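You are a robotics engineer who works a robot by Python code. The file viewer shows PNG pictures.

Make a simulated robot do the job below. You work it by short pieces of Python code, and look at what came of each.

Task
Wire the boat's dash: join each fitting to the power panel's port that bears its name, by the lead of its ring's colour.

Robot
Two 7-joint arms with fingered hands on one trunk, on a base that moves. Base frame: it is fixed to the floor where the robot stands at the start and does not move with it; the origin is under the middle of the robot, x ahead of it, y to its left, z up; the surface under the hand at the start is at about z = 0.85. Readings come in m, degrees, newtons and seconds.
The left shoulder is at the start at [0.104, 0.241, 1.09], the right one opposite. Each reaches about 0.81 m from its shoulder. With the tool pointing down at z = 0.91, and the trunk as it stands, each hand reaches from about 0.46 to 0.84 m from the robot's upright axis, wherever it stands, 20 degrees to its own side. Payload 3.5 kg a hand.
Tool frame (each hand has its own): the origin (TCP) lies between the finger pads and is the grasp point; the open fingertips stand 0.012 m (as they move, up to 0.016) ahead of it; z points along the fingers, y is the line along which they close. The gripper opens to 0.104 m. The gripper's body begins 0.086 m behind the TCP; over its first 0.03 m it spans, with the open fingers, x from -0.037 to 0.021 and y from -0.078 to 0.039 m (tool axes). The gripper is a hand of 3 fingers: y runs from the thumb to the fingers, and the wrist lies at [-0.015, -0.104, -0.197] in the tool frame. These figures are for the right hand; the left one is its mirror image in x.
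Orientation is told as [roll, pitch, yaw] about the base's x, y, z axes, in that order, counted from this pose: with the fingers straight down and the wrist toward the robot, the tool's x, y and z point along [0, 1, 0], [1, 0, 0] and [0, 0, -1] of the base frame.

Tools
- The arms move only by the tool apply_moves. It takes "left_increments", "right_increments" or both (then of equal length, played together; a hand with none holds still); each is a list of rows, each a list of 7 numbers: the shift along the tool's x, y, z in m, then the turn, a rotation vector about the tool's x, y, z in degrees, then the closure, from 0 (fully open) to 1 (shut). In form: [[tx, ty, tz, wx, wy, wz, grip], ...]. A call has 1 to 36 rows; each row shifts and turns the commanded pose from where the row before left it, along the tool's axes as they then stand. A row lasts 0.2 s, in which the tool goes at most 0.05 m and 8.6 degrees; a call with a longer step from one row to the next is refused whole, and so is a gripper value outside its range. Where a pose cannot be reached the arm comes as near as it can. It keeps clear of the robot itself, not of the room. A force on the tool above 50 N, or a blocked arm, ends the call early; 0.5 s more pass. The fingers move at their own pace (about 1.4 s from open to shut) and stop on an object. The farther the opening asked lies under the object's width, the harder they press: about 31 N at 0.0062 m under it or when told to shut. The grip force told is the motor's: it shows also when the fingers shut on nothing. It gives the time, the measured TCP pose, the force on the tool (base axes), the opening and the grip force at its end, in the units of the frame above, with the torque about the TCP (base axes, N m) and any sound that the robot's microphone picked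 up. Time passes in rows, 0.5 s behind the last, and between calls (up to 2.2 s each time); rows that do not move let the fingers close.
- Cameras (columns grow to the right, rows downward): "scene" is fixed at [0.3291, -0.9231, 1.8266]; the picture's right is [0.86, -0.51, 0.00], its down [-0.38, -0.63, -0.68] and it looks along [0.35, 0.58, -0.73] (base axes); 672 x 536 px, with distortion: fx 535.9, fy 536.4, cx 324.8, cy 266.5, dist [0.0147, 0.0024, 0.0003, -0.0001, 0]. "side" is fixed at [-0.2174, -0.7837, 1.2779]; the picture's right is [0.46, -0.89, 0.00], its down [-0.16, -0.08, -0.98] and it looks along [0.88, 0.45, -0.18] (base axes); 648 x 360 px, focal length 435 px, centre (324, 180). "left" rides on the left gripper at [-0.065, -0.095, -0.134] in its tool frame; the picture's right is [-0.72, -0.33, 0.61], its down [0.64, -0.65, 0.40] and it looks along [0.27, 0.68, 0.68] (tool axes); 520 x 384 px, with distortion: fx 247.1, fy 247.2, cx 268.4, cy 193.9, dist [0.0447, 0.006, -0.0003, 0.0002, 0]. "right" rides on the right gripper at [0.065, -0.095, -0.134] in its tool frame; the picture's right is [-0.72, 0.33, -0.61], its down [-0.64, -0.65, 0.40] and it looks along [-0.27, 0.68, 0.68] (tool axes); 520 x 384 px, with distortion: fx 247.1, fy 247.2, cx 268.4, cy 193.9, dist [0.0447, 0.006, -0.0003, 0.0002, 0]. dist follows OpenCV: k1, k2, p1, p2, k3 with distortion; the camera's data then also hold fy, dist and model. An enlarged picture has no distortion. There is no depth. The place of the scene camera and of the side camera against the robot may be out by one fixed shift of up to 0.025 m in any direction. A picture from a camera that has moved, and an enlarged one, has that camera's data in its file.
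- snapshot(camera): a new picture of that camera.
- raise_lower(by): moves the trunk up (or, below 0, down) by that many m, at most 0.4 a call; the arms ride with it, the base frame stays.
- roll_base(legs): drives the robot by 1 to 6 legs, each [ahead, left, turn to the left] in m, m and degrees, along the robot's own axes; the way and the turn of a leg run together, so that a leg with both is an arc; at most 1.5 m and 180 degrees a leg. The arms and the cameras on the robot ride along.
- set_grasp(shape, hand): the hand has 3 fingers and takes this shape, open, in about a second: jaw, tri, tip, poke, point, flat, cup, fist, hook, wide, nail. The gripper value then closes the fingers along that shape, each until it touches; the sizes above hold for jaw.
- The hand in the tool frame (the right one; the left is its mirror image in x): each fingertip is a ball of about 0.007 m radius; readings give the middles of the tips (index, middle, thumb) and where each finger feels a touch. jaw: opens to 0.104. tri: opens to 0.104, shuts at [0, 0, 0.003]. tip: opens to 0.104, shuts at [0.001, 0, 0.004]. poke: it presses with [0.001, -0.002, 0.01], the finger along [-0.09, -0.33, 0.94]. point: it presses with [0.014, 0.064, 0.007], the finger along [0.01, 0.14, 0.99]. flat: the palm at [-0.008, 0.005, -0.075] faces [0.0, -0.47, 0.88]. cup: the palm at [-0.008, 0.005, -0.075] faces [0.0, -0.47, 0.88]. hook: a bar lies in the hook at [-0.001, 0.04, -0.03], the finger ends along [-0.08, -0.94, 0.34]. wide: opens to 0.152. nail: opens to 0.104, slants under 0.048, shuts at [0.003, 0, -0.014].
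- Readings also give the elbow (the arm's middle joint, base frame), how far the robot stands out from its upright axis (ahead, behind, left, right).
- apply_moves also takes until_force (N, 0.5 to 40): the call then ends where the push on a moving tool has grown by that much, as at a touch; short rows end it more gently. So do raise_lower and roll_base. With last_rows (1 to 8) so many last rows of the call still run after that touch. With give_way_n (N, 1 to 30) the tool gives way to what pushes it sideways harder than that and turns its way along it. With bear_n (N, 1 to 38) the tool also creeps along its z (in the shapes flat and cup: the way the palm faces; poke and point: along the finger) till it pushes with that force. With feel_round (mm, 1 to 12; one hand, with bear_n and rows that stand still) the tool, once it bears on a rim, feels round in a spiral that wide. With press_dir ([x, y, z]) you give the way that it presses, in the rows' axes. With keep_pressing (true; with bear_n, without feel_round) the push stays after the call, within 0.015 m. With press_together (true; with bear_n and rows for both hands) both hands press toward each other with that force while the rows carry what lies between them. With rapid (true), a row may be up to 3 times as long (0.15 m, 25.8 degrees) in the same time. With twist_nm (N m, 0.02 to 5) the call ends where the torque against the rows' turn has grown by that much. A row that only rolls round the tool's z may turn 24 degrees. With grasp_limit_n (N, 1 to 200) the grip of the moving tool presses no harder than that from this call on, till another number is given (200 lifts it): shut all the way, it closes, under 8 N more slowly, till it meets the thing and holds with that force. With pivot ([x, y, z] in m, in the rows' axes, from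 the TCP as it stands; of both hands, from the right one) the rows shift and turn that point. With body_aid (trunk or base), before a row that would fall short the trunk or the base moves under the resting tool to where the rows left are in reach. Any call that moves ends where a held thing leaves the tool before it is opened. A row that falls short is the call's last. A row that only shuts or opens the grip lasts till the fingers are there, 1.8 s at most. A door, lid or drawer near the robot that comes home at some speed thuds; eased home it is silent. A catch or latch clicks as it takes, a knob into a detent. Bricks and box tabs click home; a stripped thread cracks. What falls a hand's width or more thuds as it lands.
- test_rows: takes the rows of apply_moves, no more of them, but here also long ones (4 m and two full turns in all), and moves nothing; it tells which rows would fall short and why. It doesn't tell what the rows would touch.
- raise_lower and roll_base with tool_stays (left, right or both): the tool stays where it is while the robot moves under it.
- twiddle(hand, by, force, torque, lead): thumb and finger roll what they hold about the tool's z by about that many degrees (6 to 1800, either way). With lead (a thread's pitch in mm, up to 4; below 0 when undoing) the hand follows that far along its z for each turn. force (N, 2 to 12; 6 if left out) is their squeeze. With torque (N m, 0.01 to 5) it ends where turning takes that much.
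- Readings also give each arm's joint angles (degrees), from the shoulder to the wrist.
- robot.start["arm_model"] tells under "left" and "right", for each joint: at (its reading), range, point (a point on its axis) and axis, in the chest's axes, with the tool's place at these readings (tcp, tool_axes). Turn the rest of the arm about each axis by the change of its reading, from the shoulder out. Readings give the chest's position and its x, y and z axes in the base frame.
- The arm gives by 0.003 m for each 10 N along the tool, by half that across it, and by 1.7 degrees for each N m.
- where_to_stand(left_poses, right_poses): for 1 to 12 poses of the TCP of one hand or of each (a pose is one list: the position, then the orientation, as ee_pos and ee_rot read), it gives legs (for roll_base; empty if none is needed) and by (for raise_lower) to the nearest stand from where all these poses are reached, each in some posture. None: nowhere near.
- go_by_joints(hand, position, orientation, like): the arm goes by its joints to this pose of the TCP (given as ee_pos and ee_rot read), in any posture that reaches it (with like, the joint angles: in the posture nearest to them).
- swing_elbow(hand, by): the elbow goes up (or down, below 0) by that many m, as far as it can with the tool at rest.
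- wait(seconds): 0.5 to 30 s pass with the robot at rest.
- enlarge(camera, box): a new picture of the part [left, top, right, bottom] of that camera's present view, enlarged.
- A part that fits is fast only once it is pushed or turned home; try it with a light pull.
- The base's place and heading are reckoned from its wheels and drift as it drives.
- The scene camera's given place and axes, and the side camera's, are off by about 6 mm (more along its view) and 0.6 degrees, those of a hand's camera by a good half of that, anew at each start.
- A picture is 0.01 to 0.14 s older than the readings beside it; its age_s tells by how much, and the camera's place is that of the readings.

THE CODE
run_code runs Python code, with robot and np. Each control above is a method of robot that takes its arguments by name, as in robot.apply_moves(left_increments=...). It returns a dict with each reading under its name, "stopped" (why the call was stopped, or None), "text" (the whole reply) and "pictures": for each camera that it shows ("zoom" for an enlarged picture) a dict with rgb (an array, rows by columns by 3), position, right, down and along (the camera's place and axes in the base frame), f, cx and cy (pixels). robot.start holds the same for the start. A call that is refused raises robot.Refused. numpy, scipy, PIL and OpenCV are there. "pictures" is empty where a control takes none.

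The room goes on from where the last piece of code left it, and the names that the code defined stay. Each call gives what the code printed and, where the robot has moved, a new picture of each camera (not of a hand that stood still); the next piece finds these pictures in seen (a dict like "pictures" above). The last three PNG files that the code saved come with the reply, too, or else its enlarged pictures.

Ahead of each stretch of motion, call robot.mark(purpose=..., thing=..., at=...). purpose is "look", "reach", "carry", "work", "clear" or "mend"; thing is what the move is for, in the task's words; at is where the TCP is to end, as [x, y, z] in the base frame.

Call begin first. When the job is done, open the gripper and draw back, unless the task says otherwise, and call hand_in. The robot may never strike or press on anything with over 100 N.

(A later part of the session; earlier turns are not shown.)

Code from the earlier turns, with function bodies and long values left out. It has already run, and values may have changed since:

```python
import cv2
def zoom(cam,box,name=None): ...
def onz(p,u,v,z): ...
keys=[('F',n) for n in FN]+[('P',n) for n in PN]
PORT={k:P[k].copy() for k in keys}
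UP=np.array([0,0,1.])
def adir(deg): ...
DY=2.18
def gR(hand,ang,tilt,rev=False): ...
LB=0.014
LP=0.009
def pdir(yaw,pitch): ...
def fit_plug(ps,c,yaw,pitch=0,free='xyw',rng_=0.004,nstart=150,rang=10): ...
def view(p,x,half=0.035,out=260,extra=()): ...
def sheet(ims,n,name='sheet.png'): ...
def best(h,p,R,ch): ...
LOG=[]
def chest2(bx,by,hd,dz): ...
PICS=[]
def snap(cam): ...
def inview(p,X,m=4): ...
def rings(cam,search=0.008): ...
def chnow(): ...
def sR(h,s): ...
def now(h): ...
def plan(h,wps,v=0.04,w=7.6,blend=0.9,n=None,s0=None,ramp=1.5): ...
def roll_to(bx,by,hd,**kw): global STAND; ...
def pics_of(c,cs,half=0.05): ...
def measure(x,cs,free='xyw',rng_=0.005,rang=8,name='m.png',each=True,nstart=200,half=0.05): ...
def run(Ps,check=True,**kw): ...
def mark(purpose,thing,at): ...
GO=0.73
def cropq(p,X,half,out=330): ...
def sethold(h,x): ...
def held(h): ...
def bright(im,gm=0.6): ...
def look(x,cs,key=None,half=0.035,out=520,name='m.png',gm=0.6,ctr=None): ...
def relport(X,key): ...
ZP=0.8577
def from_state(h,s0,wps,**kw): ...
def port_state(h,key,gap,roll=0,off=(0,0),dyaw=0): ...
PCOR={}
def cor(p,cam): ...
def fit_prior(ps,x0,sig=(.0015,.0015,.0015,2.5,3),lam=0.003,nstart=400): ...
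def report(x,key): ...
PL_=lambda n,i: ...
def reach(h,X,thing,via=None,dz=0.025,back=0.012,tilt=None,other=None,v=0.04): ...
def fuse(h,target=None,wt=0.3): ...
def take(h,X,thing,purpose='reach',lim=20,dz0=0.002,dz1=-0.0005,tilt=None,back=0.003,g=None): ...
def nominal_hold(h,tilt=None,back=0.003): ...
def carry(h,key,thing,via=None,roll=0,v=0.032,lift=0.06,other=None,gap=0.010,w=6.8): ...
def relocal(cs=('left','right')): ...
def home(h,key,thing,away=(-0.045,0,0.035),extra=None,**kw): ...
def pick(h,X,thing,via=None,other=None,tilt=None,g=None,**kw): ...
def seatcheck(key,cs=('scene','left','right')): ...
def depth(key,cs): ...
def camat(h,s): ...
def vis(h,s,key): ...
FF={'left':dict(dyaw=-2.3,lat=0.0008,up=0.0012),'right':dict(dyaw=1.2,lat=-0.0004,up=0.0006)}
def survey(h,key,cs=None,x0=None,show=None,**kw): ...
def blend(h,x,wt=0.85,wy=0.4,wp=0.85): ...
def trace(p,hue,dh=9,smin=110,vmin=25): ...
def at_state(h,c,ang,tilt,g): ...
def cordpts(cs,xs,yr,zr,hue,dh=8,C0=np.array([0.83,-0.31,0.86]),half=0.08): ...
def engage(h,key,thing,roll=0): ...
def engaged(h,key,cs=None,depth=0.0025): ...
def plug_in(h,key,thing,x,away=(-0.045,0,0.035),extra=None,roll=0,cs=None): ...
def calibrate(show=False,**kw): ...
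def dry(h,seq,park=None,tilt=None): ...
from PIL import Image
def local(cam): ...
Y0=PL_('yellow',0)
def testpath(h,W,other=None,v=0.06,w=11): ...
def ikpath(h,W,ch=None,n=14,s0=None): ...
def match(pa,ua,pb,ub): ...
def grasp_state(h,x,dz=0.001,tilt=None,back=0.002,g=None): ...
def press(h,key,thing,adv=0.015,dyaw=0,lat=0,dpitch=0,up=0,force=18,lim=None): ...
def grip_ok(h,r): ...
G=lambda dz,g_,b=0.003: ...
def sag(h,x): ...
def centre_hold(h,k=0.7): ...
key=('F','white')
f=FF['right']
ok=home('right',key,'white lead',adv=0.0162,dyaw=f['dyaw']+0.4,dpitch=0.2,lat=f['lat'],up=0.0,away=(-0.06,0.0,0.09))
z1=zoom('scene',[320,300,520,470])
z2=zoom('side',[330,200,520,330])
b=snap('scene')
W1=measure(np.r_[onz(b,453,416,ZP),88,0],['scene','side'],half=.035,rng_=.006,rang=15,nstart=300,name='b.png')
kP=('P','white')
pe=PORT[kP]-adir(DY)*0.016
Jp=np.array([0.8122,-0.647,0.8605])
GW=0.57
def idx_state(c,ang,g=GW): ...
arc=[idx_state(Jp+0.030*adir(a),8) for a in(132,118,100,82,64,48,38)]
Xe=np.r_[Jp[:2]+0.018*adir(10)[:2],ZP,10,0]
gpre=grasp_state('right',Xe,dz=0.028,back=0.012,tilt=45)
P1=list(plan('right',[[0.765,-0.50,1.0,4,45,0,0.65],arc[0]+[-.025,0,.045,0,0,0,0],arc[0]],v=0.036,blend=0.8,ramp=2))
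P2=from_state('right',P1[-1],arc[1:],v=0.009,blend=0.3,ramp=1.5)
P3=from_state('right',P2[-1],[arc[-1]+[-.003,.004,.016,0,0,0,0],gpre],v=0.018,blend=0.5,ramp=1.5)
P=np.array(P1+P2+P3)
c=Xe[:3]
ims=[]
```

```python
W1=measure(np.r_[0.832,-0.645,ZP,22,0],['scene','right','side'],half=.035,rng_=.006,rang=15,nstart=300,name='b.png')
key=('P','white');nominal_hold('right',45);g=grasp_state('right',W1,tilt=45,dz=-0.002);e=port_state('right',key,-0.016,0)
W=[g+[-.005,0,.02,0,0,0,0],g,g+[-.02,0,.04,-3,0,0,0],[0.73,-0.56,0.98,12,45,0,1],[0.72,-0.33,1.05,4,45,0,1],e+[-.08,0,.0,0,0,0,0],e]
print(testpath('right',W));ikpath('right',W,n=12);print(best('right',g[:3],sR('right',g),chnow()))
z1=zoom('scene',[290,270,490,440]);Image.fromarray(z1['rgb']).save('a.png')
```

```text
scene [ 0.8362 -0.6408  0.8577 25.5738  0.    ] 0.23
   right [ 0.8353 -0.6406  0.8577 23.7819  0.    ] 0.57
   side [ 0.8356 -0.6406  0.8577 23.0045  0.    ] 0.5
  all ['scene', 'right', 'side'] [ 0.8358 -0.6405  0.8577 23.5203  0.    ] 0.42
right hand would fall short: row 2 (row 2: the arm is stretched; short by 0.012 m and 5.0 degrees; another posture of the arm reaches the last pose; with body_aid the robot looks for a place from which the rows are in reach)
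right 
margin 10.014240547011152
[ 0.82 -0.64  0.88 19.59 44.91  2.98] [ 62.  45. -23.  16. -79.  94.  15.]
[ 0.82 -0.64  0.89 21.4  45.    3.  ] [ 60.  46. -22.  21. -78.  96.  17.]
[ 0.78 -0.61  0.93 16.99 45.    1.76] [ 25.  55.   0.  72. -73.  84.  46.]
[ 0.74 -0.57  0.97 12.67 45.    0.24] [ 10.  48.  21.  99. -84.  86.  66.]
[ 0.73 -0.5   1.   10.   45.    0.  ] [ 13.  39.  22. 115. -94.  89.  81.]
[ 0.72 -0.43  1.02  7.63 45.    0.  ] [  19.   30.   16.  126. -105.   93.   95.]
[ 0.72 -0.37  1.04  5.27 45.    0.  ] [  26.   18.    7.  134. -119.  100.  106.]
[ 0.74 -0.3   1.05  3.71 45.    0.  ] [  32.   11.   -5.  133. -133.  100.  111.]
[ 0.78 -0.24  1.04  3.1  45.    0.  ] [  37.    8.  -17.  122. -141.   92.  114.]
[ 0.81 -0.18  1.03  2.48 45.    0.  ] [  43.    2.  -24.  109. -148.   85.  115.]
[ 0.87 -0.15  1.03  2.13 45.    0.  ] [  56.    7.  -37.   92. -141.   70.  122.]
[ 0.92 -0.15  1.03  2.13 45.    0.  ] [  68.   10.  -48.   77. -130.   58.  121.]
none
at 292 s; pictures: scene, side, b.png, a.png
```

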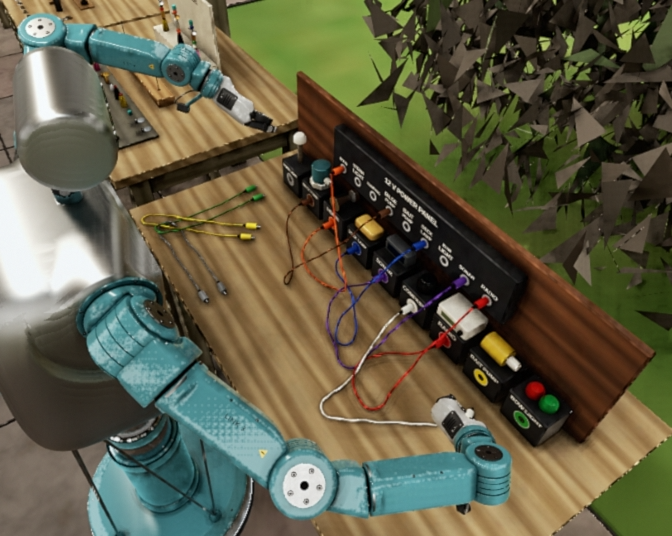

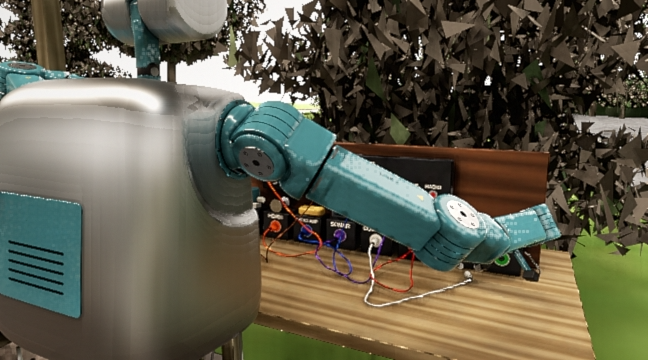

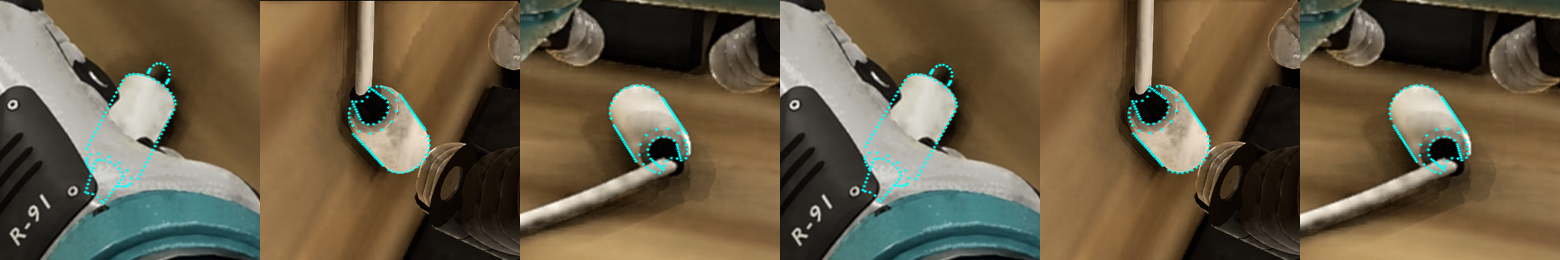

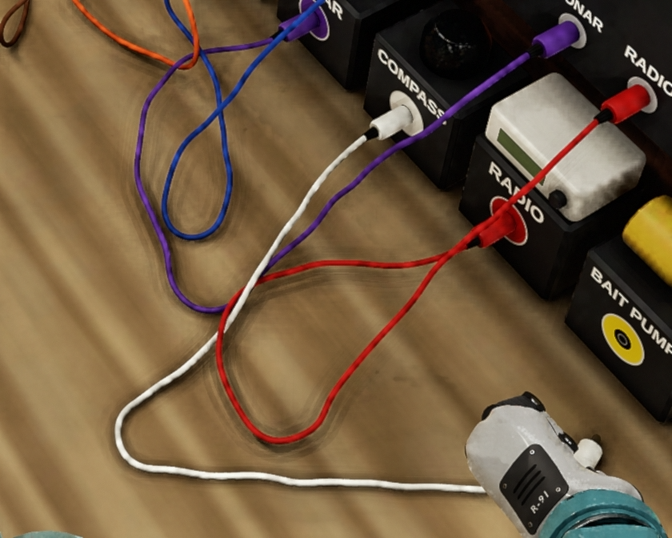

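```python
def mg(h,p,ang,roll,ch,tilt=45):
    s=np.r_[p[:3],ang,tilt,roll,1];return best(h,s[:3],sR(h,s),ch)[:3]
pp=lambda k:PORT[k]-adir(DY)*0.016
G0=PL_('green',0);G1=PL_('green',1);S0=PL_('grey',0);S1=PL_('grey',1)
items=[('W1','right',W1,W1[3],3),('Pw','right',pp(('P','white')),DY,0),('Pw15','right',pp(('P','white')),DY,15),('Y0','left',Y0,Y0[3],0),('Py','left',pp(('P','yellow')),DY,0),('Py15','left',pp(('P','yellow')),DY,-15),('Fy','right',pp(('F','yellow')),DY,0),
('G0','left',G0,G0[3],0),('G1','left',G1,G1[3],0),('Pg','left',pp(('P','green')),DY,0),('Pg20','left',pp(('P','green')),DY,-20),('PgR','right',pp(('P','green')),DY,0),('Fg','right',pp(('F','green')),DY,0),('S0','left',S0,S0[3],0),('S1','left',S1,S1[3],0),('Fs','left',pp(('F','grey')),DY,0),('Ps','left',pp(('P','grey')),DY,0)]
print('      ',' '.join('%4s'%i[0] for i in items))
for by in(-0.24,-0.27,-0.30,-0.33,-0.36):
    ch=chest2(0.262,by,2.1,0.12);print('%6.2f'%by,' '.join('%4s'%mg(h,p,a,ro,ch) for n,h,p,a,ro in items))
```

```text
W1   Pw Pw15   Y0   Py Py15   Fy   G0   G1   Pg Pg20  PgR   Fg   S0   S1   Fs   Ps
 -0.24   31   33   39   57   34   40   67   65   59    8   18   58   34   38   28   69   58
 -0.27   44   27   33   52   39   45   69   69   65   16   24   58   46   39   29   62   58
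 -0.30   52   21   28   48   44   49   65   60   69   22   30   58   55   40   31   54   59
 -0.33   59   14   21   43   49   53   61   50   61   28   35   57   62   38   33   44   61
 -0.36   63    6   15   38   53   57   59   35   50   33   40   53   68   34   36   28   63
at 292 s; pictures: none, as the robot has not moved
```

```python
pw=W1[:3].copy()
mark('reach','white lead',grasp_state('right',W1,tilt=45))
r=roll_to(0.262,-0.283,2.1,tool_stays='both');print(now('left'),now('right'),r['left_joint angles'],r['right_joint angles'])
old={k:PORT[k].copy() for k in keys}
PCOR.clear();print(rings('left',.015),rings('right',.015));print([keys[o[0]] for o in PICS[-1]['obs']],[keys[o[0]] for o in PICS[-2]['obs']]);calibrate();print(DY,(PORT[('P','white')]-old[('P','white')])*1e3,(PORT[('F','green')]-old[('F','green')])*1e3)
```

```text
base [0.2649, -0.2831, 2.2] None 295.2
[ 0.779   0.0808  1.1402  4.6    49.8     0.1     0.73  ] [ 0.816  -0.6443  0.8893 10.3    44.8     3.1     0.73  ] [145.6, 81.1, -131.3, 108.5, -58.3, 39.0, 89.7] [26.7, 53.7, -15.4, 77.3, 108.6, -63.3, -127.7]
5 0
[] [('F', 'yellow'), ('P', 'grey'), ('P', 'white'), ('P', 'yellow'), ('P', 'green')]
2.1843293964335904 [-0.3922  1.3284 -0.0015] [ 0.1634  1.2999 -0.0019]
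at 295 s; pictures: scene, right, side, 2489_zoom.png, 2490_zoom.png, 2491_zoom.png
```

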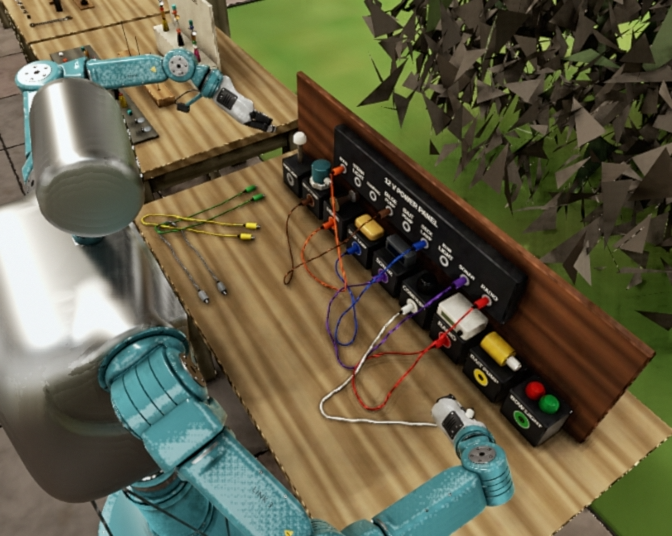

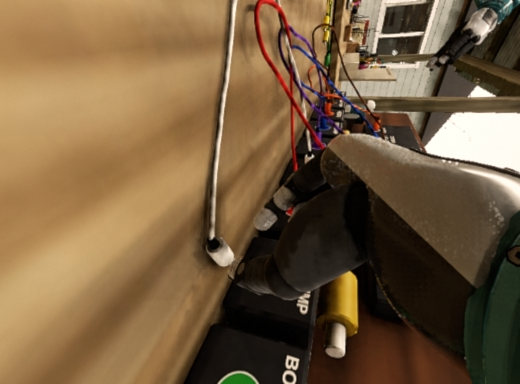

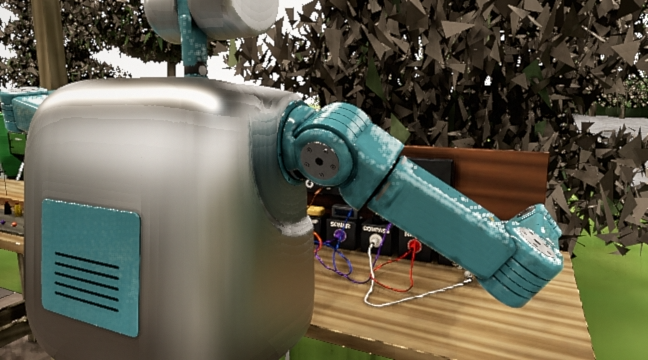

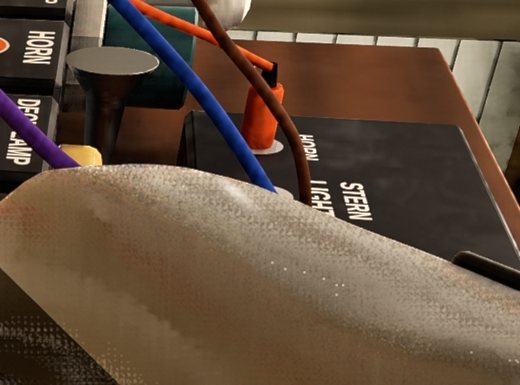

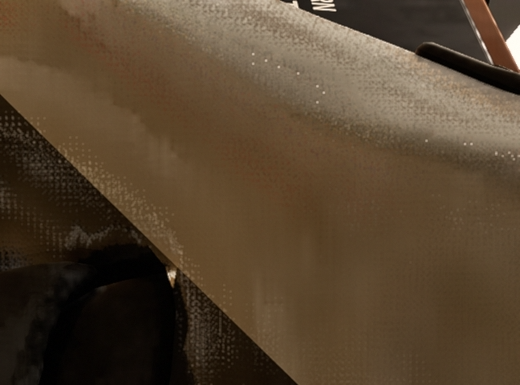

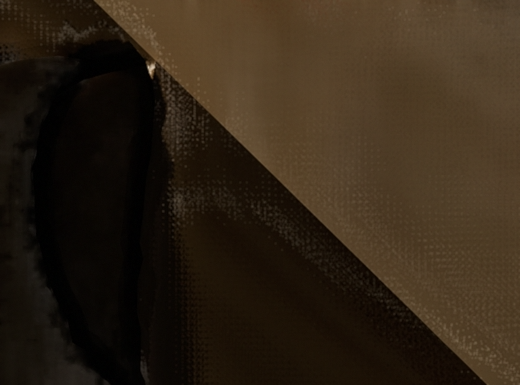

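```python
fuse('right');fuse('left')
W1=measure(np.r_[0.836,-0.639,ZP,23.5,0],['scene','right'],half=.035,rng_=.004,rang=8,nstart=200,name='b.png')
def take2(h,X,thing,pre=(),purpose='reach',lim=13,dz1=-0.0022,back=0.003):
    G=lambda dz,g_,b=back:grasp_state(h,X,dz=dz,tilt=45,back=b,g=g_)
    P=list(plan(h,list(pre)+[G(0.012,GO,back+.002),G(0.002,GO)],v=0.012,w=5,blend=0.5,ramp=2))+[G(0,0.81),G(dz1,0.9),G(dz1,1)]
    mark(purpose,thing,P[-1]);r=run({h:np.array(P)},grasp_limit_n=lim);print('   target',P[-1],r[h+'_fingertips'],r.get(h+'_touch'));fuse(h);nominal_hold(h,45,back);centre_hold(h);return r
r=take2('right',W1,'white lead',pre=[grasp_state('right',W1,dz=0.021,back=0.008,tilt=45)])
x0=held('right');ps=pics_of(x0[:3],['scene','right'],0.035);x,s=fit_prior(ps,x0,sig=(.002,.002,.001,6,3));print(x0,x,s);sag('right',x)
qs=look(x,['scene','right'],half=0.025)
```

```text
fuse right pic-read [ 0.6  2.  -0.2] 
  fuse left pic-read [ 0.5  0.6 -1.1] 
   scene [ 0.8362 -0.639   0.8577 22.5437  0.    ] 0.22
   right [ 0.8378 -0.6388  0.8577 23.7614  0.    ] 0.57
  all ['scene', 'right'] [ 0.837  -0.6392  0.8577 23.8328  0.    ] 0.35
t=297.9 right [ 0.831  -0.6416  0.8596 23.7    45.1     3.1     1.    ] F [-0.2, 1.0, 4.6] open 0.0122 grip 12.9 elbow [0.4923, -0.7232, 1.049] q [42.5, 44.7, -21.6, 51.9, 106.9, -81.2, -147.6]  
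   >> ["right joints allow a turn about the tool's z of: [150.0, -50.0]"]
   target [ 0.8312 -0.64    0.8583 23.8328 45.      3.      1.    ] [[0.0013, 0.0132, 0.0039], [-0.0078, -0.0033, -0.0525], [-0.0019, -0.0113, 0.0014]] [[0.0003, 0.01, 0.005], None, [-0.001, -0.0068, 0.0027]]
  fuse right pic-read [-1.   1.6 -1. ] 
[ 0.8353 -0.6376  0.8559 23.6676  0.1248] [ 0.8349 -0.6359  0.8569 23.7225  0.4111] 0.2558690980920331
  pinch -3.9 mm from centre; axis above index 0.8, above thumb -1.9
at 298 s; pictures: scene, right, side, b.png, m.png
```

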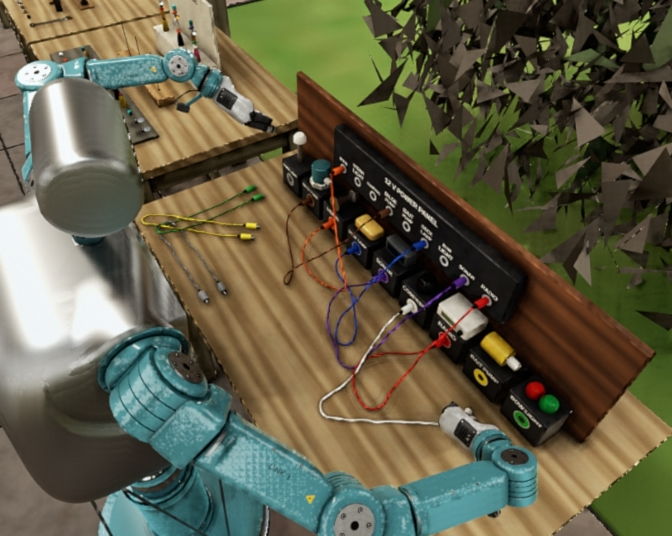

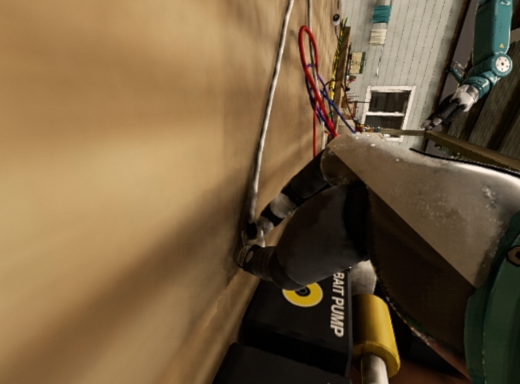

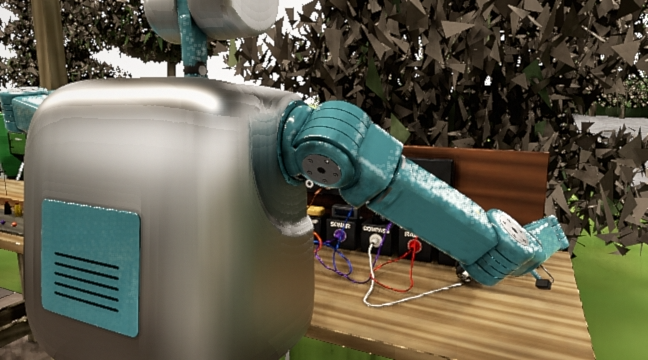

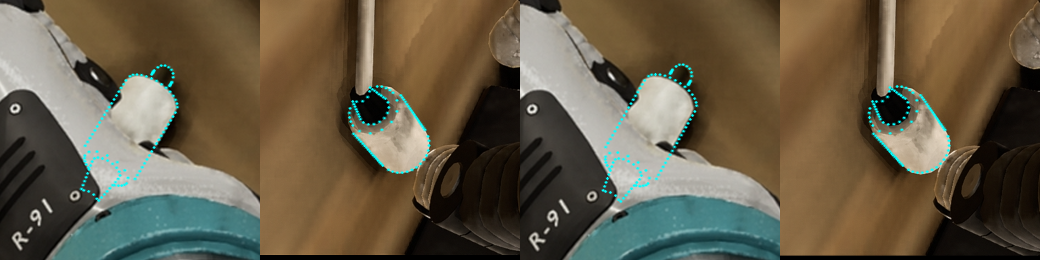

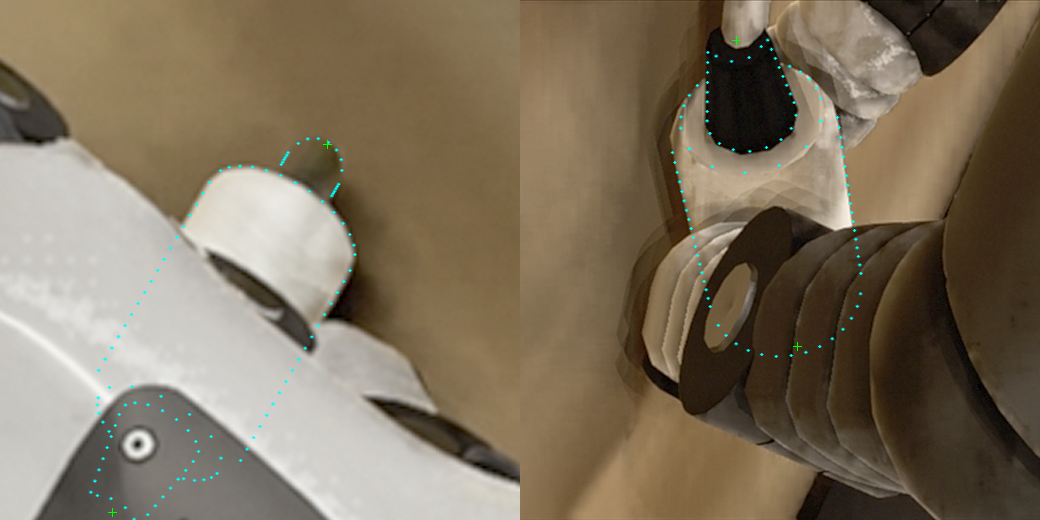

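```python
sethold('right',x*0.5+x0*0.5)
carry('right',key,'white lead',lift=.05,gap=.009,roll=8,via=[[0.80,-0.575,1.0,14,45,2,1],[0.785,-0.45,1.06,6,45,2,1],[0.795,-0.30,1.06,3,45,5,1]],v=0.034)
if grip_ok('right',LOG[-1]): x,qs=survey('right',key,cs=['scene','left','right']);sag('right',x)
```

```text
t=302.8 right [ 0.8924 -0.1507  1.0275  3.1    44.7     7.9     1.    ] F [0.0, -0.3, 0.5] open 0.0116 grip 6.3 elbow [0.6026, -0.4883, 1.081] q [67.1, -0.1, -51.7, 72.4, 44.4, -50.0, -49.9]  
   >> ["right joints allow a turn about the tool's z of: [50.0, -60.0]"]
   target [ 0.8919 -0.1518  1.0278  3.149  44.8536  7.9987  1.    ] [[0.0009, 0.0124, 0.0038], [-0.0079, -0.0021, -0.058], [-0.0023, -0.0131, 0.0033]] [[0.0006, 0.0086, 0.0038], None, [-0.0007, -0.0068, 0.0032]]
  fuse right pic-read [-0.7  0.  -0.1] ('tgt-read', array([-0.5, -1.1,  0.3]))
  local left 3 [-0.1 -0.  -0.4] [ 0.1   0.06 -0.  ]
  no local rings right
  prior
  tip [-9.2  0.9 -0.3] cone [-56.2   0.1  -0.3] yaw 0.9 pitch -0.1
  fit 0.25
  tip [-9.3  1.4 -0.6] cone [-56.2  -1.5   0. ] yaw 3.6 pitch -0.8
  pinch -2.9 mm from centre; axis above index -0.8, above thumb 0.1
at 303 s; pictures: scene, right, side, m.png
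```

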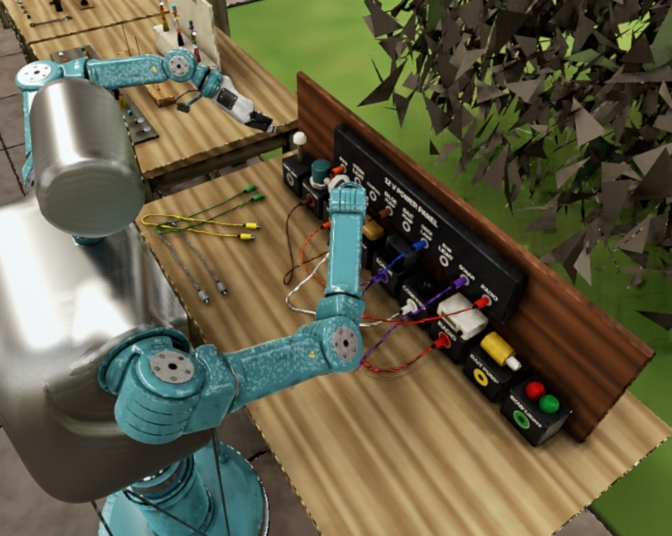

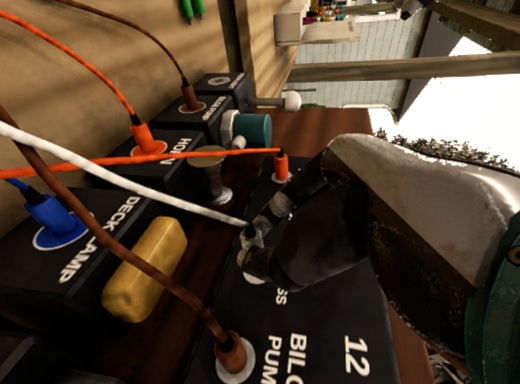

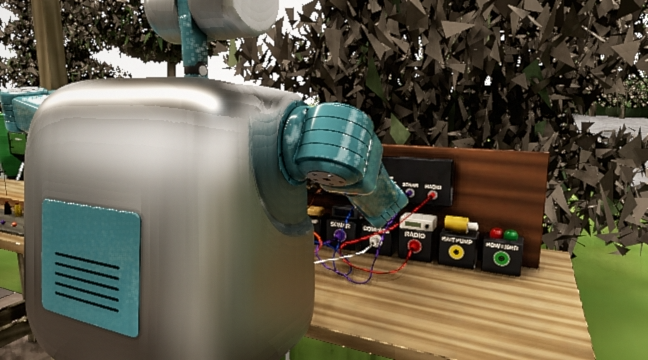

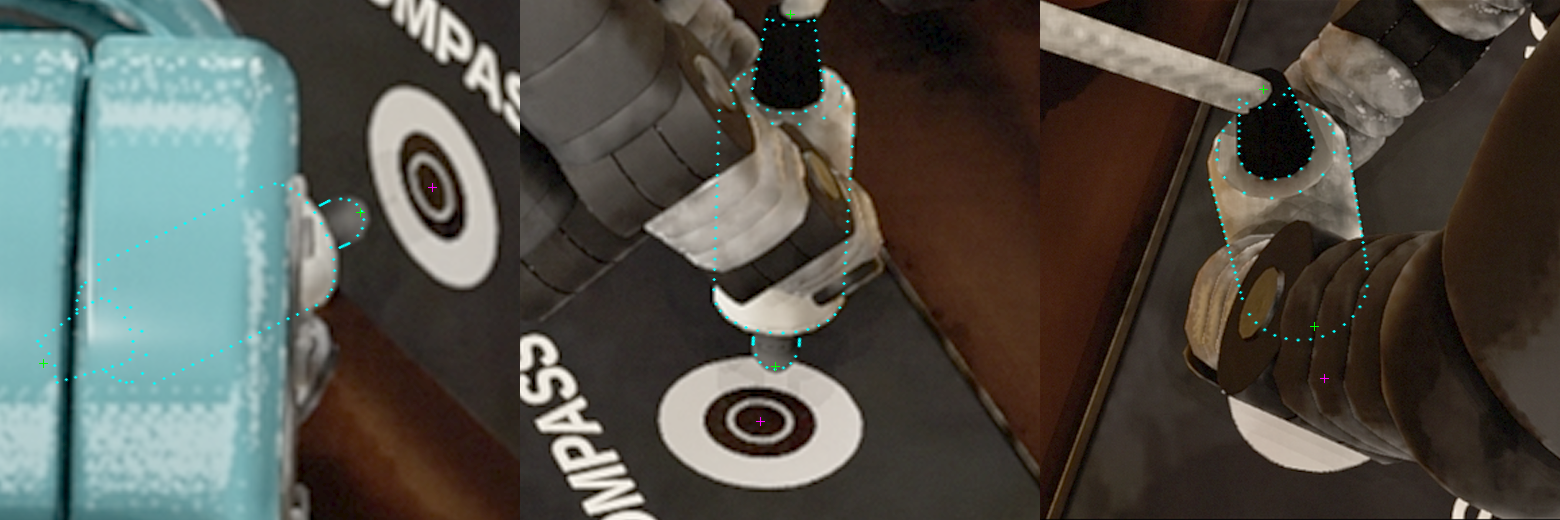

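```python
def plug_in(h,key,thing,x,away=(-0.045,0,0.035),extra=None,roll=0,cs=None):
    x=blend(h,x);report(x,key);sethold(h,x)
    r=engage(h,key,thing,roll)
    if r['stopped'] and 'left the tool' in r['stopped']: print('LOST');return False
    y,qs=engaged(h,key,cs);tp=relport(y[:3]+pdir(y[3],y[4])*(LB+LP),key);off=np.hypot(tp[1],tp[2])
    if off>1.4 or tp[0]<0.3 or (tp[0]<1.2 and off>0.9) or abs(y[4])>5 or abs(y[3]-DY)>5: print('NOT SURE');return False
    f=FF[h];cy=float(np.clip(-0.6*(y[3]-DY),-3,3));cp=float(np.clip(-0.7*y[4],-3,3))
    return home(h,key,thing,adv=0.015+float(np.clip(1.8-tp[0],0,1.5))*1e-3,dyaw=f['dyaw']+cy,dpitch=cp,lat=f['lat'],up=f['up']*0.5,away=away,extra=extra)
fuse('right');x,qs=survey('right',key,cs=['scene','left','right'],x0=x,sig=(.001,.001,.001,3,3))
ok=plug_in('right',key,'white lead',x,away=(-0.07,-0.02,0.06),roll=8,cs=['scene','left','right']);print(ok)
if ok: relocal();depth(key,['scene','left','right']);seatcheck(key)
```

```text
fuse right pic-read [-0.3  0.2 -0.1] 
  local left 3 [-0.1 -0.  -0.4] [ 0.1   0.06 -0.  ]
  no local rings right
  prior
  tip [-9.3  1.4 -0.6] cone [-56.2  -1.5   0. ] yaw 3.6 pitch -0.8
  fit 0.26
  tip [-9.3  1.5 -0.5] cone [-56.2  -1.6   0. ] yaw 3.8 pitch -0.7
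  tip [-9.3  1.4 -0.5] cone [-56.3  -0.2  -0. ] yaw 2.0 pitch -0.6
t=305.0 right [ 0.9026 -0.1513  1.0276  1.7    45.3     8.      1.    ] F [-0.6, 0.2, 0.3] open 0.0142 grip 6.0 elbow [0.6012, -0.4829, 1.0822] q [67.6, -0.9, -51.5, 70.1, 43.2, -48.7, -49.6]  
   >> ["right joints allow a turn about the tool's z of: [50.0, -60.0]"]
tip rel. port [ 1.5 -0.1 -0.1] [[0.0016, 0.0123, 0.0028], [-0.0079, -0.0021, -0.058], [-0.0021, -0.0134, 0.0019]] [0.0, 0.03, 0.0]
  local left 3 [-0.1 -0.  -0.3] [ 0.1   0.05 -0.  ]
  no local rings right
  prior
  tip [2.3 0.1 0. ] cone [-44.7   0.1   0. ] yaw 0.0 pitch 0.0
  fit 0.22
  tip [ 0.7 -0.1  0.1] cone [-46.3  -2.8  -0.1] yaw 3.2 pitch 0.3
t=307.1 right [ 0.9141 -0.1497  1.0294  1.5    45.      8.1     1.    ] F [-14.1, -0.1, -0.5] open 0.0143 grip 13.8 elbow [0.6073, -0.4821, 1.0934] q [70.2, -1.7, -53.0, 64.9, 46.6, -46.2, -51.1]  
   >> ["right joints allow a turn about the tool's z of: [50.0, -40.0]", 'heard: snap']
[0.01, 0.01, 0.0] [[0.0006, 0.0111, 0.0027], [-0.0079, -0.0021, -0.058], [-0.0001, -0.0126, 0.0018]] [[0.0008, 0.0073, 0.003], None, [-0.0003, -0.0071, 0.0032]]
t=309.7 right [ 0.8426 -0.1743  1.0867  1.3    45.3     8.1     0.73  ] F [0.3, 0.9, -1.3] open 0.0271 grip 0.1 elbow [0.6109, -0.5202, 1.0881] q [69.0, 6.7, -52.5, 93.3, 40.2, -62.2, -34.4]  
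   >> ["right joints allow a turn about the tool's z of: [70.0, -110.0]"]
  fuse right pic-read [-1.1 -0.6  0. ] 
True
  local left 4 [ 0.  -0.2 -0.2] [ 0.09  0.04 -0.01]
  local right 2 [-0.2  0.3  0.1] [ 0.07 -0.    0.05]
('P', 'white') ['scene', 'left', 'right'] 0.48  tip [8.8 0.4 0.1] cone [-38.2  -2.   -0.1] yaw 2.9 pitch 0.3
at 310 s; pictures: scene, right, side, m.png, seat.png
```

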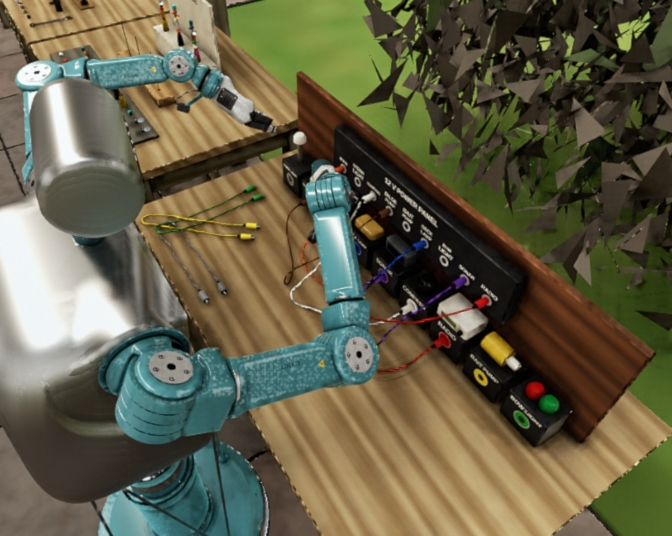

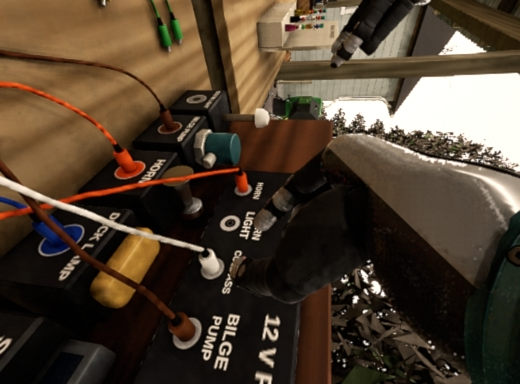

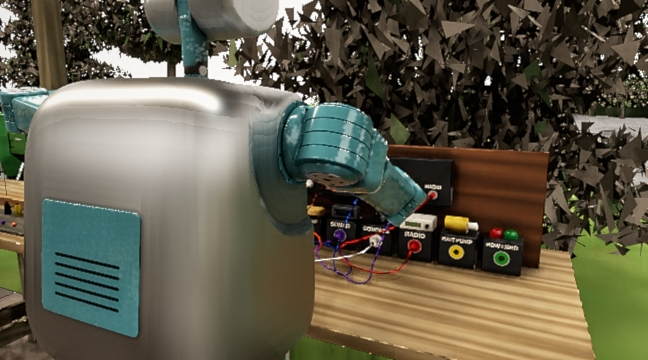

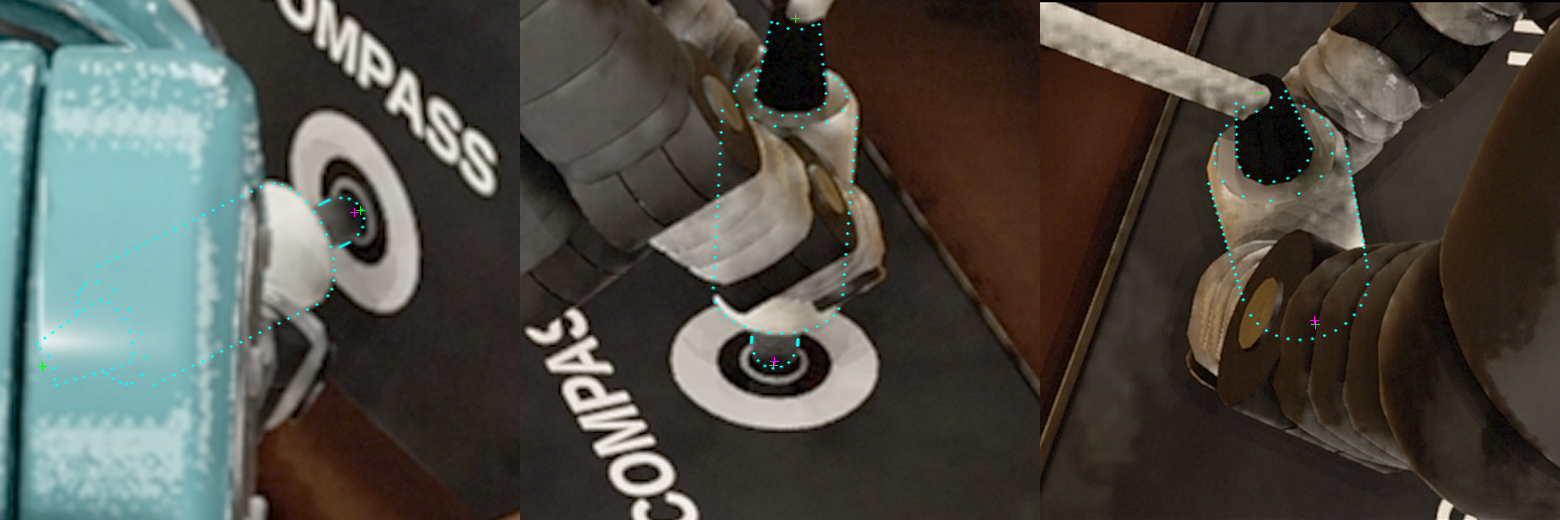

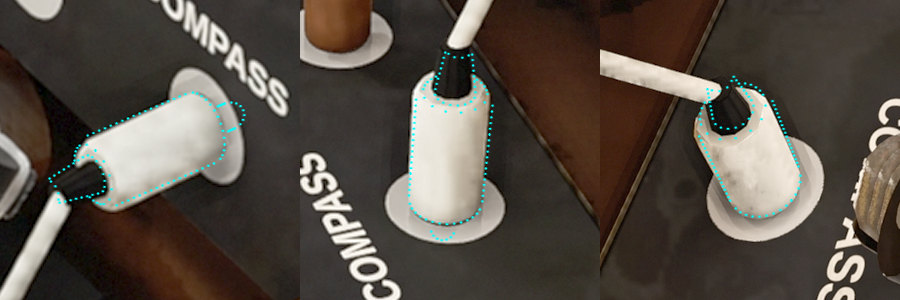

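```python
zt=zoom('scene',[135,200,205,256]);Image.fromarray(cv2.resize(bright(zt['rgb'],0.7),None,fx=1.6,fy=1.6,interpolation=cv2.INTER_CUBIC)).save('a.png')
z3=cor(zoom('scene',[125,170,305,314]),'scene');Image.fromarray(z3['rgb']).save('b.png')
for cam in('left','right'):
    b=snap(cam);print(cam,inview(b,np.array([0.52,0.2,0.855])))
b=snap('scene')
for nm,uv in(('corner',(130,209)),('edge',(205,330)),('edge2',(320,535)),('yapex',(142,218)),('gapex',(155,228)),('greyapex',(168,221))): print(nm,onz(b,*uv,0.851))
```

```text
left None
right None
corner [0.4492 0.3098 0.851 ]
edge [ 0.4713 -0.178   0.851 ]
edge2 [ 0.4779 -0.6772  0.851 ]
yapex [0.4661 0.2574 0.851 ]
gapex [0.4834 0.2015 0.851 ]
greyapex [0.5225 0.2106 0.851 ]
at 310 s; pictures: a.png, b.png
```

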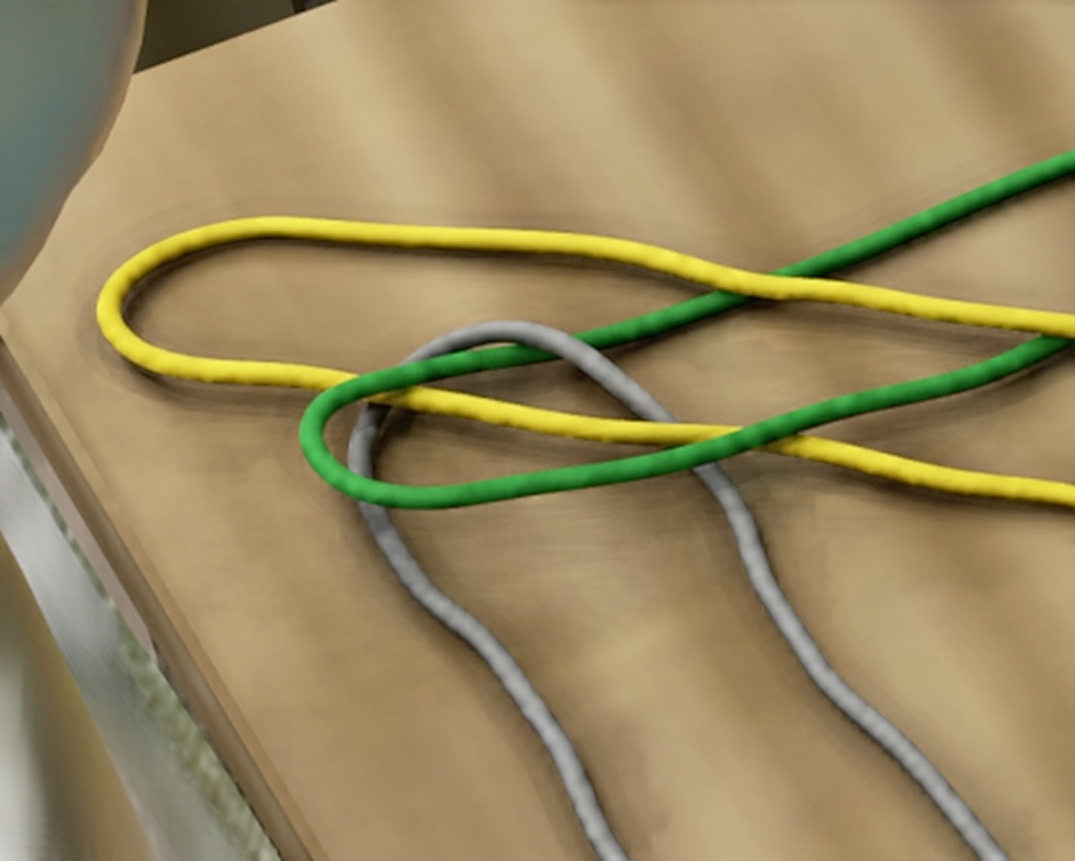

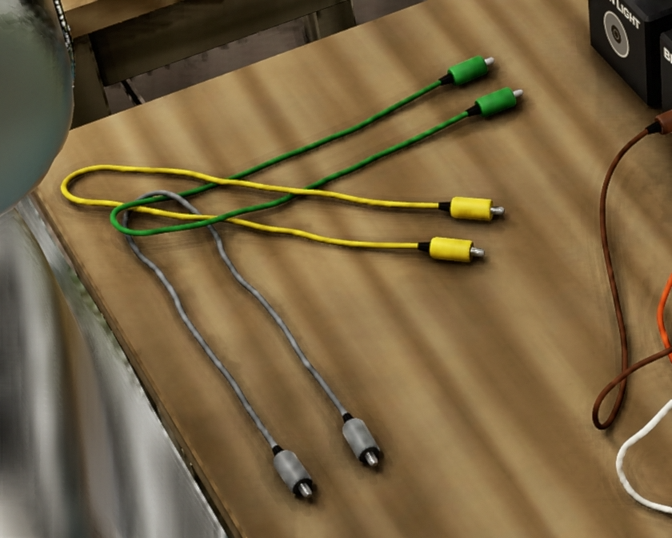

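```python
Y0=measure(PL_('yellow',0),['scene','right'],half=.035,rng_=.005,rang=10,nstart=200,name='a.png')
kY=('P','yellow')
for s in([0.78,-0.55,1.10,10,47,0,GO],[0.78,-0.60,1.12,10,47,0,GO],[0.76,-0.58,1.12,0,50,0,GO],[0.78,-0.62,1.14,0,50,0,GO]): print(s,vis('right',s,kY),vis('right',s,('P','green')))
RP2=np.array([0.78,-0.60,1.13,3,48,0,GO])
nominal_hold('left',45);g=grasp_state('left',Y0,tilt=45);e=port_state('left',kY,-0.016,-10)
Wr=[[0.72,0.10,1.0,-25,47,-2,GO],g+[-.02,.015,.055,0,0,0,0],g]
Wc=[g+[0,0,.045,0,0,0,0],[0.63,0.0,0.965,-55,45,0,1],[0.55,-0.05,1.01,-72,47,0,1],[0.56,-0.20,1.15,-70,52,0,1],[0.595,-0.36,1.285,-58,58,0,1],[0.605,-0.48,1.35,-50,60,0,1]]
We=[[0.70,-0.36,1.18,-22,50,-5,1],e+[-.08,0,.01,0,0,0,0],e]
print(testpath('left',Wr+Wc+We,other=[[0.80,-0.30,1.12,2,47,4,GO],RP2]+[RP2]*3));ikpath('left',Wr+Wc+We,n=26)
```

```text
all ['scene'] [  0.7058   0.0733   0.8577 -36.9164   0.    ] 0.55
[0.78, -0.55, 1.1, 10, 47, 0, 0.73] -3 -12
[0.78, -0.6, 1.12, 10, 47, 0, 0.73] 8 -2
[0.76, -0.58, 1.12, 0, 50, 0, 0.73] 23 8
[0.78, -0.62, 1.14, 0, 50, 0, 0.73] 40 27
every row is in reach
left 
margin 14.166056631837082
[ 0.76  0.09  1.1  -3.91 48.99 -0.58] [ 53.  83. -37. 105. -58.  51.  77.]
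[  0.74   0.09   1.04 -16.2   47.83  -1.41] [ 35.  80. -26.  98. -47.  61.  55.]
[  0.71   0.1    0.98 -27.39  46.6   -2.2 ] [ 35.  77. -33.  89. -44.  71.  39.]
[  0.68   0.09   0.92 -35.78  45.19  -2.9 ] [ 36.  74. -42.  85. -43.  75.  27.]
[  0.7    0.08   0.87 -36.92  45.    -3.  ] [ 48.  68. -62.  75. -41.  72.  19.]
[  0.69   0.06   0.92 -39.96  45.    -2.49] [ 51.  73. -61.  85. -41.  73.  25.]
[  0.65   0.02   0.95 -49.91  45.    -0.84] [ 64.  78. -74.  99. -40.  72.  26.]
[  0.61  -0.02   0.98 -60.18  45.61   0.  ] [ 46.  78. -50. 110. -45.  78.  31.]
[  0.56  -0.05   1.01 -70.79  46.86   0.  ] [ 32.  76. -30. 120. -47.  85.  36.]
[  0.55  -0.09   1.05 -71.44  48.41   0.  ] [ 32.  62. -18. 126. -50.  90.  55.]
[  0.56  -0.14   1.09 -70.8   50.     0.  ] [ 41.  45. -14. 129. -55.  95.  75.]
[  0.56  -0.19   1.14 -70.17  51.58   0.  ] [ 52.  34. -17. 130. -58.  94.  89.]
[  0.57  -0.24   1.18 -67.28  53.36   0.  ] [ 64.  29. -26. 128. -62.  85.  96.]
[  0.58  -0.29   1.22 -63.59  55.2    0.  ] [ 74.  23. -33. 124. -68.  79. 104.]
[  0.59  -0.33   1.26 -59.91  57.05   0.  ] [ 84.  16. -37. 118. -75.  74. 110.]
[  0.6   -0.39   1.3  -56.16  58.46   0.  ] [ 92.   8. -41. 111. -82.  71. 116.]
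[  0.6   -0.44   1.33 -52.34  59.41   0.  ] [ 99.  -1. -45. 101. -89.  69. 120.]
[  0.62  -0.47   1.33 -46.83  58.87  -0.57] [101.  -4. -46.  98. -95.  68. 125.]
[  0.64  -0.43   1.28 -38.85  56.02  -1.99] [  94.    2.  -48.  107. -102.   69.  133.]
[  0.67  -0.4    1.23 -30.86  53.17  -3.42] [  87.    8.  -50.  113. -109.   70.  139.]
[  0.7   -0.36   1.19 -22.88  50.31  -4.84] [  80.   15.  -52.  118. -115.   69.  143.]
[  0.74  -0.34   1.14 -15.6   48.67  -6.33] [  74.   19.  -53.  116. -121.   65.  143.]
[ 0.78 -0.31  1.1  -8.41 47.19 -7.81] [  69.   22.  -54.  112. -126.   61.  142.]
[ 0.82 -0.28  1.06 -1.21 45.7  -9.3 ] [  64.   23.  -53.  106. -130.   56.  142.]
[  0.88  -0.27   1.03   2.15  45.   -10.  ] [  63.   19.  -50.   92. -129.   51.  133.]
[  0.92  -0.27   1.03   2.15  45.   -10.  ] [  65.   13.  -47.   78. -124.   49.  121.]
at 310 s; pictures: scene, side, a.png
```

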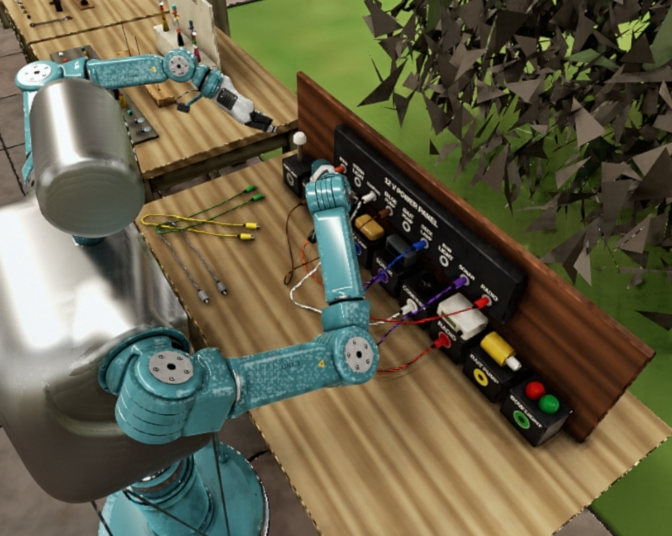

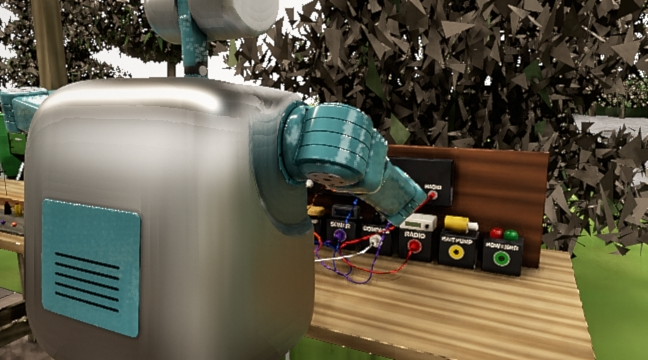

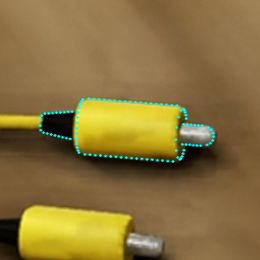

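```python
RP2=np.array([0.78,-0.62,1.14,0,50,0,GO]);key=('P','yellow')
def pick2(h,X,thing,via=None,other=None,back=0.003,v=0.04):
    r=reach(h,X,thing,via=via,other=other,tilt=45,v=v);fuse(h,grasp_state(h,X,dz=0.025,back=0.012,tilt=45))
    if other is not None: fuse('left' if h=='right' else 'right')
    ps=pics_of(X[:3],[h],0.035);y,s=fit_plug(ps,X[:3],X[3],X[4],rng_=0.004,rang=8,nstart=150);d=y[:3]-X[:3]
    print('  own camera: along %.1f across %.1f yaw %.1f score %.2f'%(d@adir(X[3])*1e3,d@np.cross(UP,adir(X[3]))*1e3,y[3]-X[3],s));sheet([view(ps[0],y)],1,'pre.png')
    if np.linalg.norm(d)>0.005 or abs(y[3]-X[3])>5: print('CHECK');return False
    X=X.copy();X[:2]+=0.25*d[:2]
    r=take2(h,X,thing,back=back)
    return grip_ok(h,r)
def incheck(h,cs):
    x0=held(h);ps=pics_of(x0[:3],cs,0.035);x,s=fit_prior(ps,x0,sig=(.002,.002,.001,6,3));print(x0,x,round(s,2));sag(h,x);look(x,cs,half=0.025);return x0,x
if pick2('left',Y0,'yellow lead',via=[[0.72,0.10,1.0,-25,47,-2,GO]],other=[[0.80,-0.30,1.13,2,47,4,GO],RP2]):
    x0,x=incheck('left',['scene','left'])
```

```text
t=313.2 left [  0.6945   0.0813   0.885  -36.9     44.8     -2.8      0.73  ] F [0.4, -1.0, -0.4] open 0.0296 grip 0.0 elbow [0.4288, 0.2379, 1.1911] q [90.2, 69.9, -120.2, 78.0, -16.8, 64.7, 5.5]  
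   >> ["left joints allow a turn about the tool's z of: [150.0, -170.0]", "right joints allow a turn about the tool's z of: [220.0, -150.0]"]
t=313.2 right [ 0.7794 -0.6177  1.14    0.1    50.1     0.1     0.73  ] F [0.6, -0.4, -0.2] open 0.0271 grip 0.1 elbow [0.396, -0.8135, 1.1663] q [30.3, 77.1, -3.2, 112.5, 104.8, -57.1, -82.6]  
   >> ["left joints allow a turn about the tool's z of: [150.0, -170.0]", "right joints allow a turn about the tool's z of: [220.0, -150.0]"]
   target [  0.6932   0.0807   0.8855 -36.9164  45.      -3.       0.73  ]
  fuse left pic-read [-0.   0.3 -0.9] ('tgt-read', array([-1.3, -0.6,  0.5]))
  fuse right pic-read [-1.7 -1.1 -0.2] 
  own camera: along 0.0 across -0.9 yaw -0.1 score 0.64
t=315.7 left [  0.6984   0.0757   0.8603 -36.9     45.2     -2.8      1.    ] F [-0.4, -1.4, 5.8] open 0.0124 grip 13.2 elbow [0.445, 0.229, 1.177] q [85.3, 66.3, -119.0, 73.8, -13.9, 64.0, 1.6]  
   >> ["left joints allow a turn about the tool's z of: [150.0, -180.0]"]
   target [  0.7002   0.0751   0.8583 -36.9164  45.      -3.       1.    ] [[-0.0017, 0.0113, 0.004], [0.0094, -0.0036, -0.053], [0.0008, -0.0118, 0.0021]] [[-0.0016, 0.0101, 0.0056], None, [0.0002, -0.0076, 0.0034]]
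  fuse left pic-read [-0.5 -0.6  0.4] 
[  0.7026   0.0719   0.8574 -36.9383   0.2441] [  0.7026   0.0704   0.8585 -33.6325   0.5918] 0.33
  pinch -4.6 mm from centre; axis above index 1.4, above thumb -0.6
at 316 s; pictures: scene, right, left, side, pre.png, m.png
```

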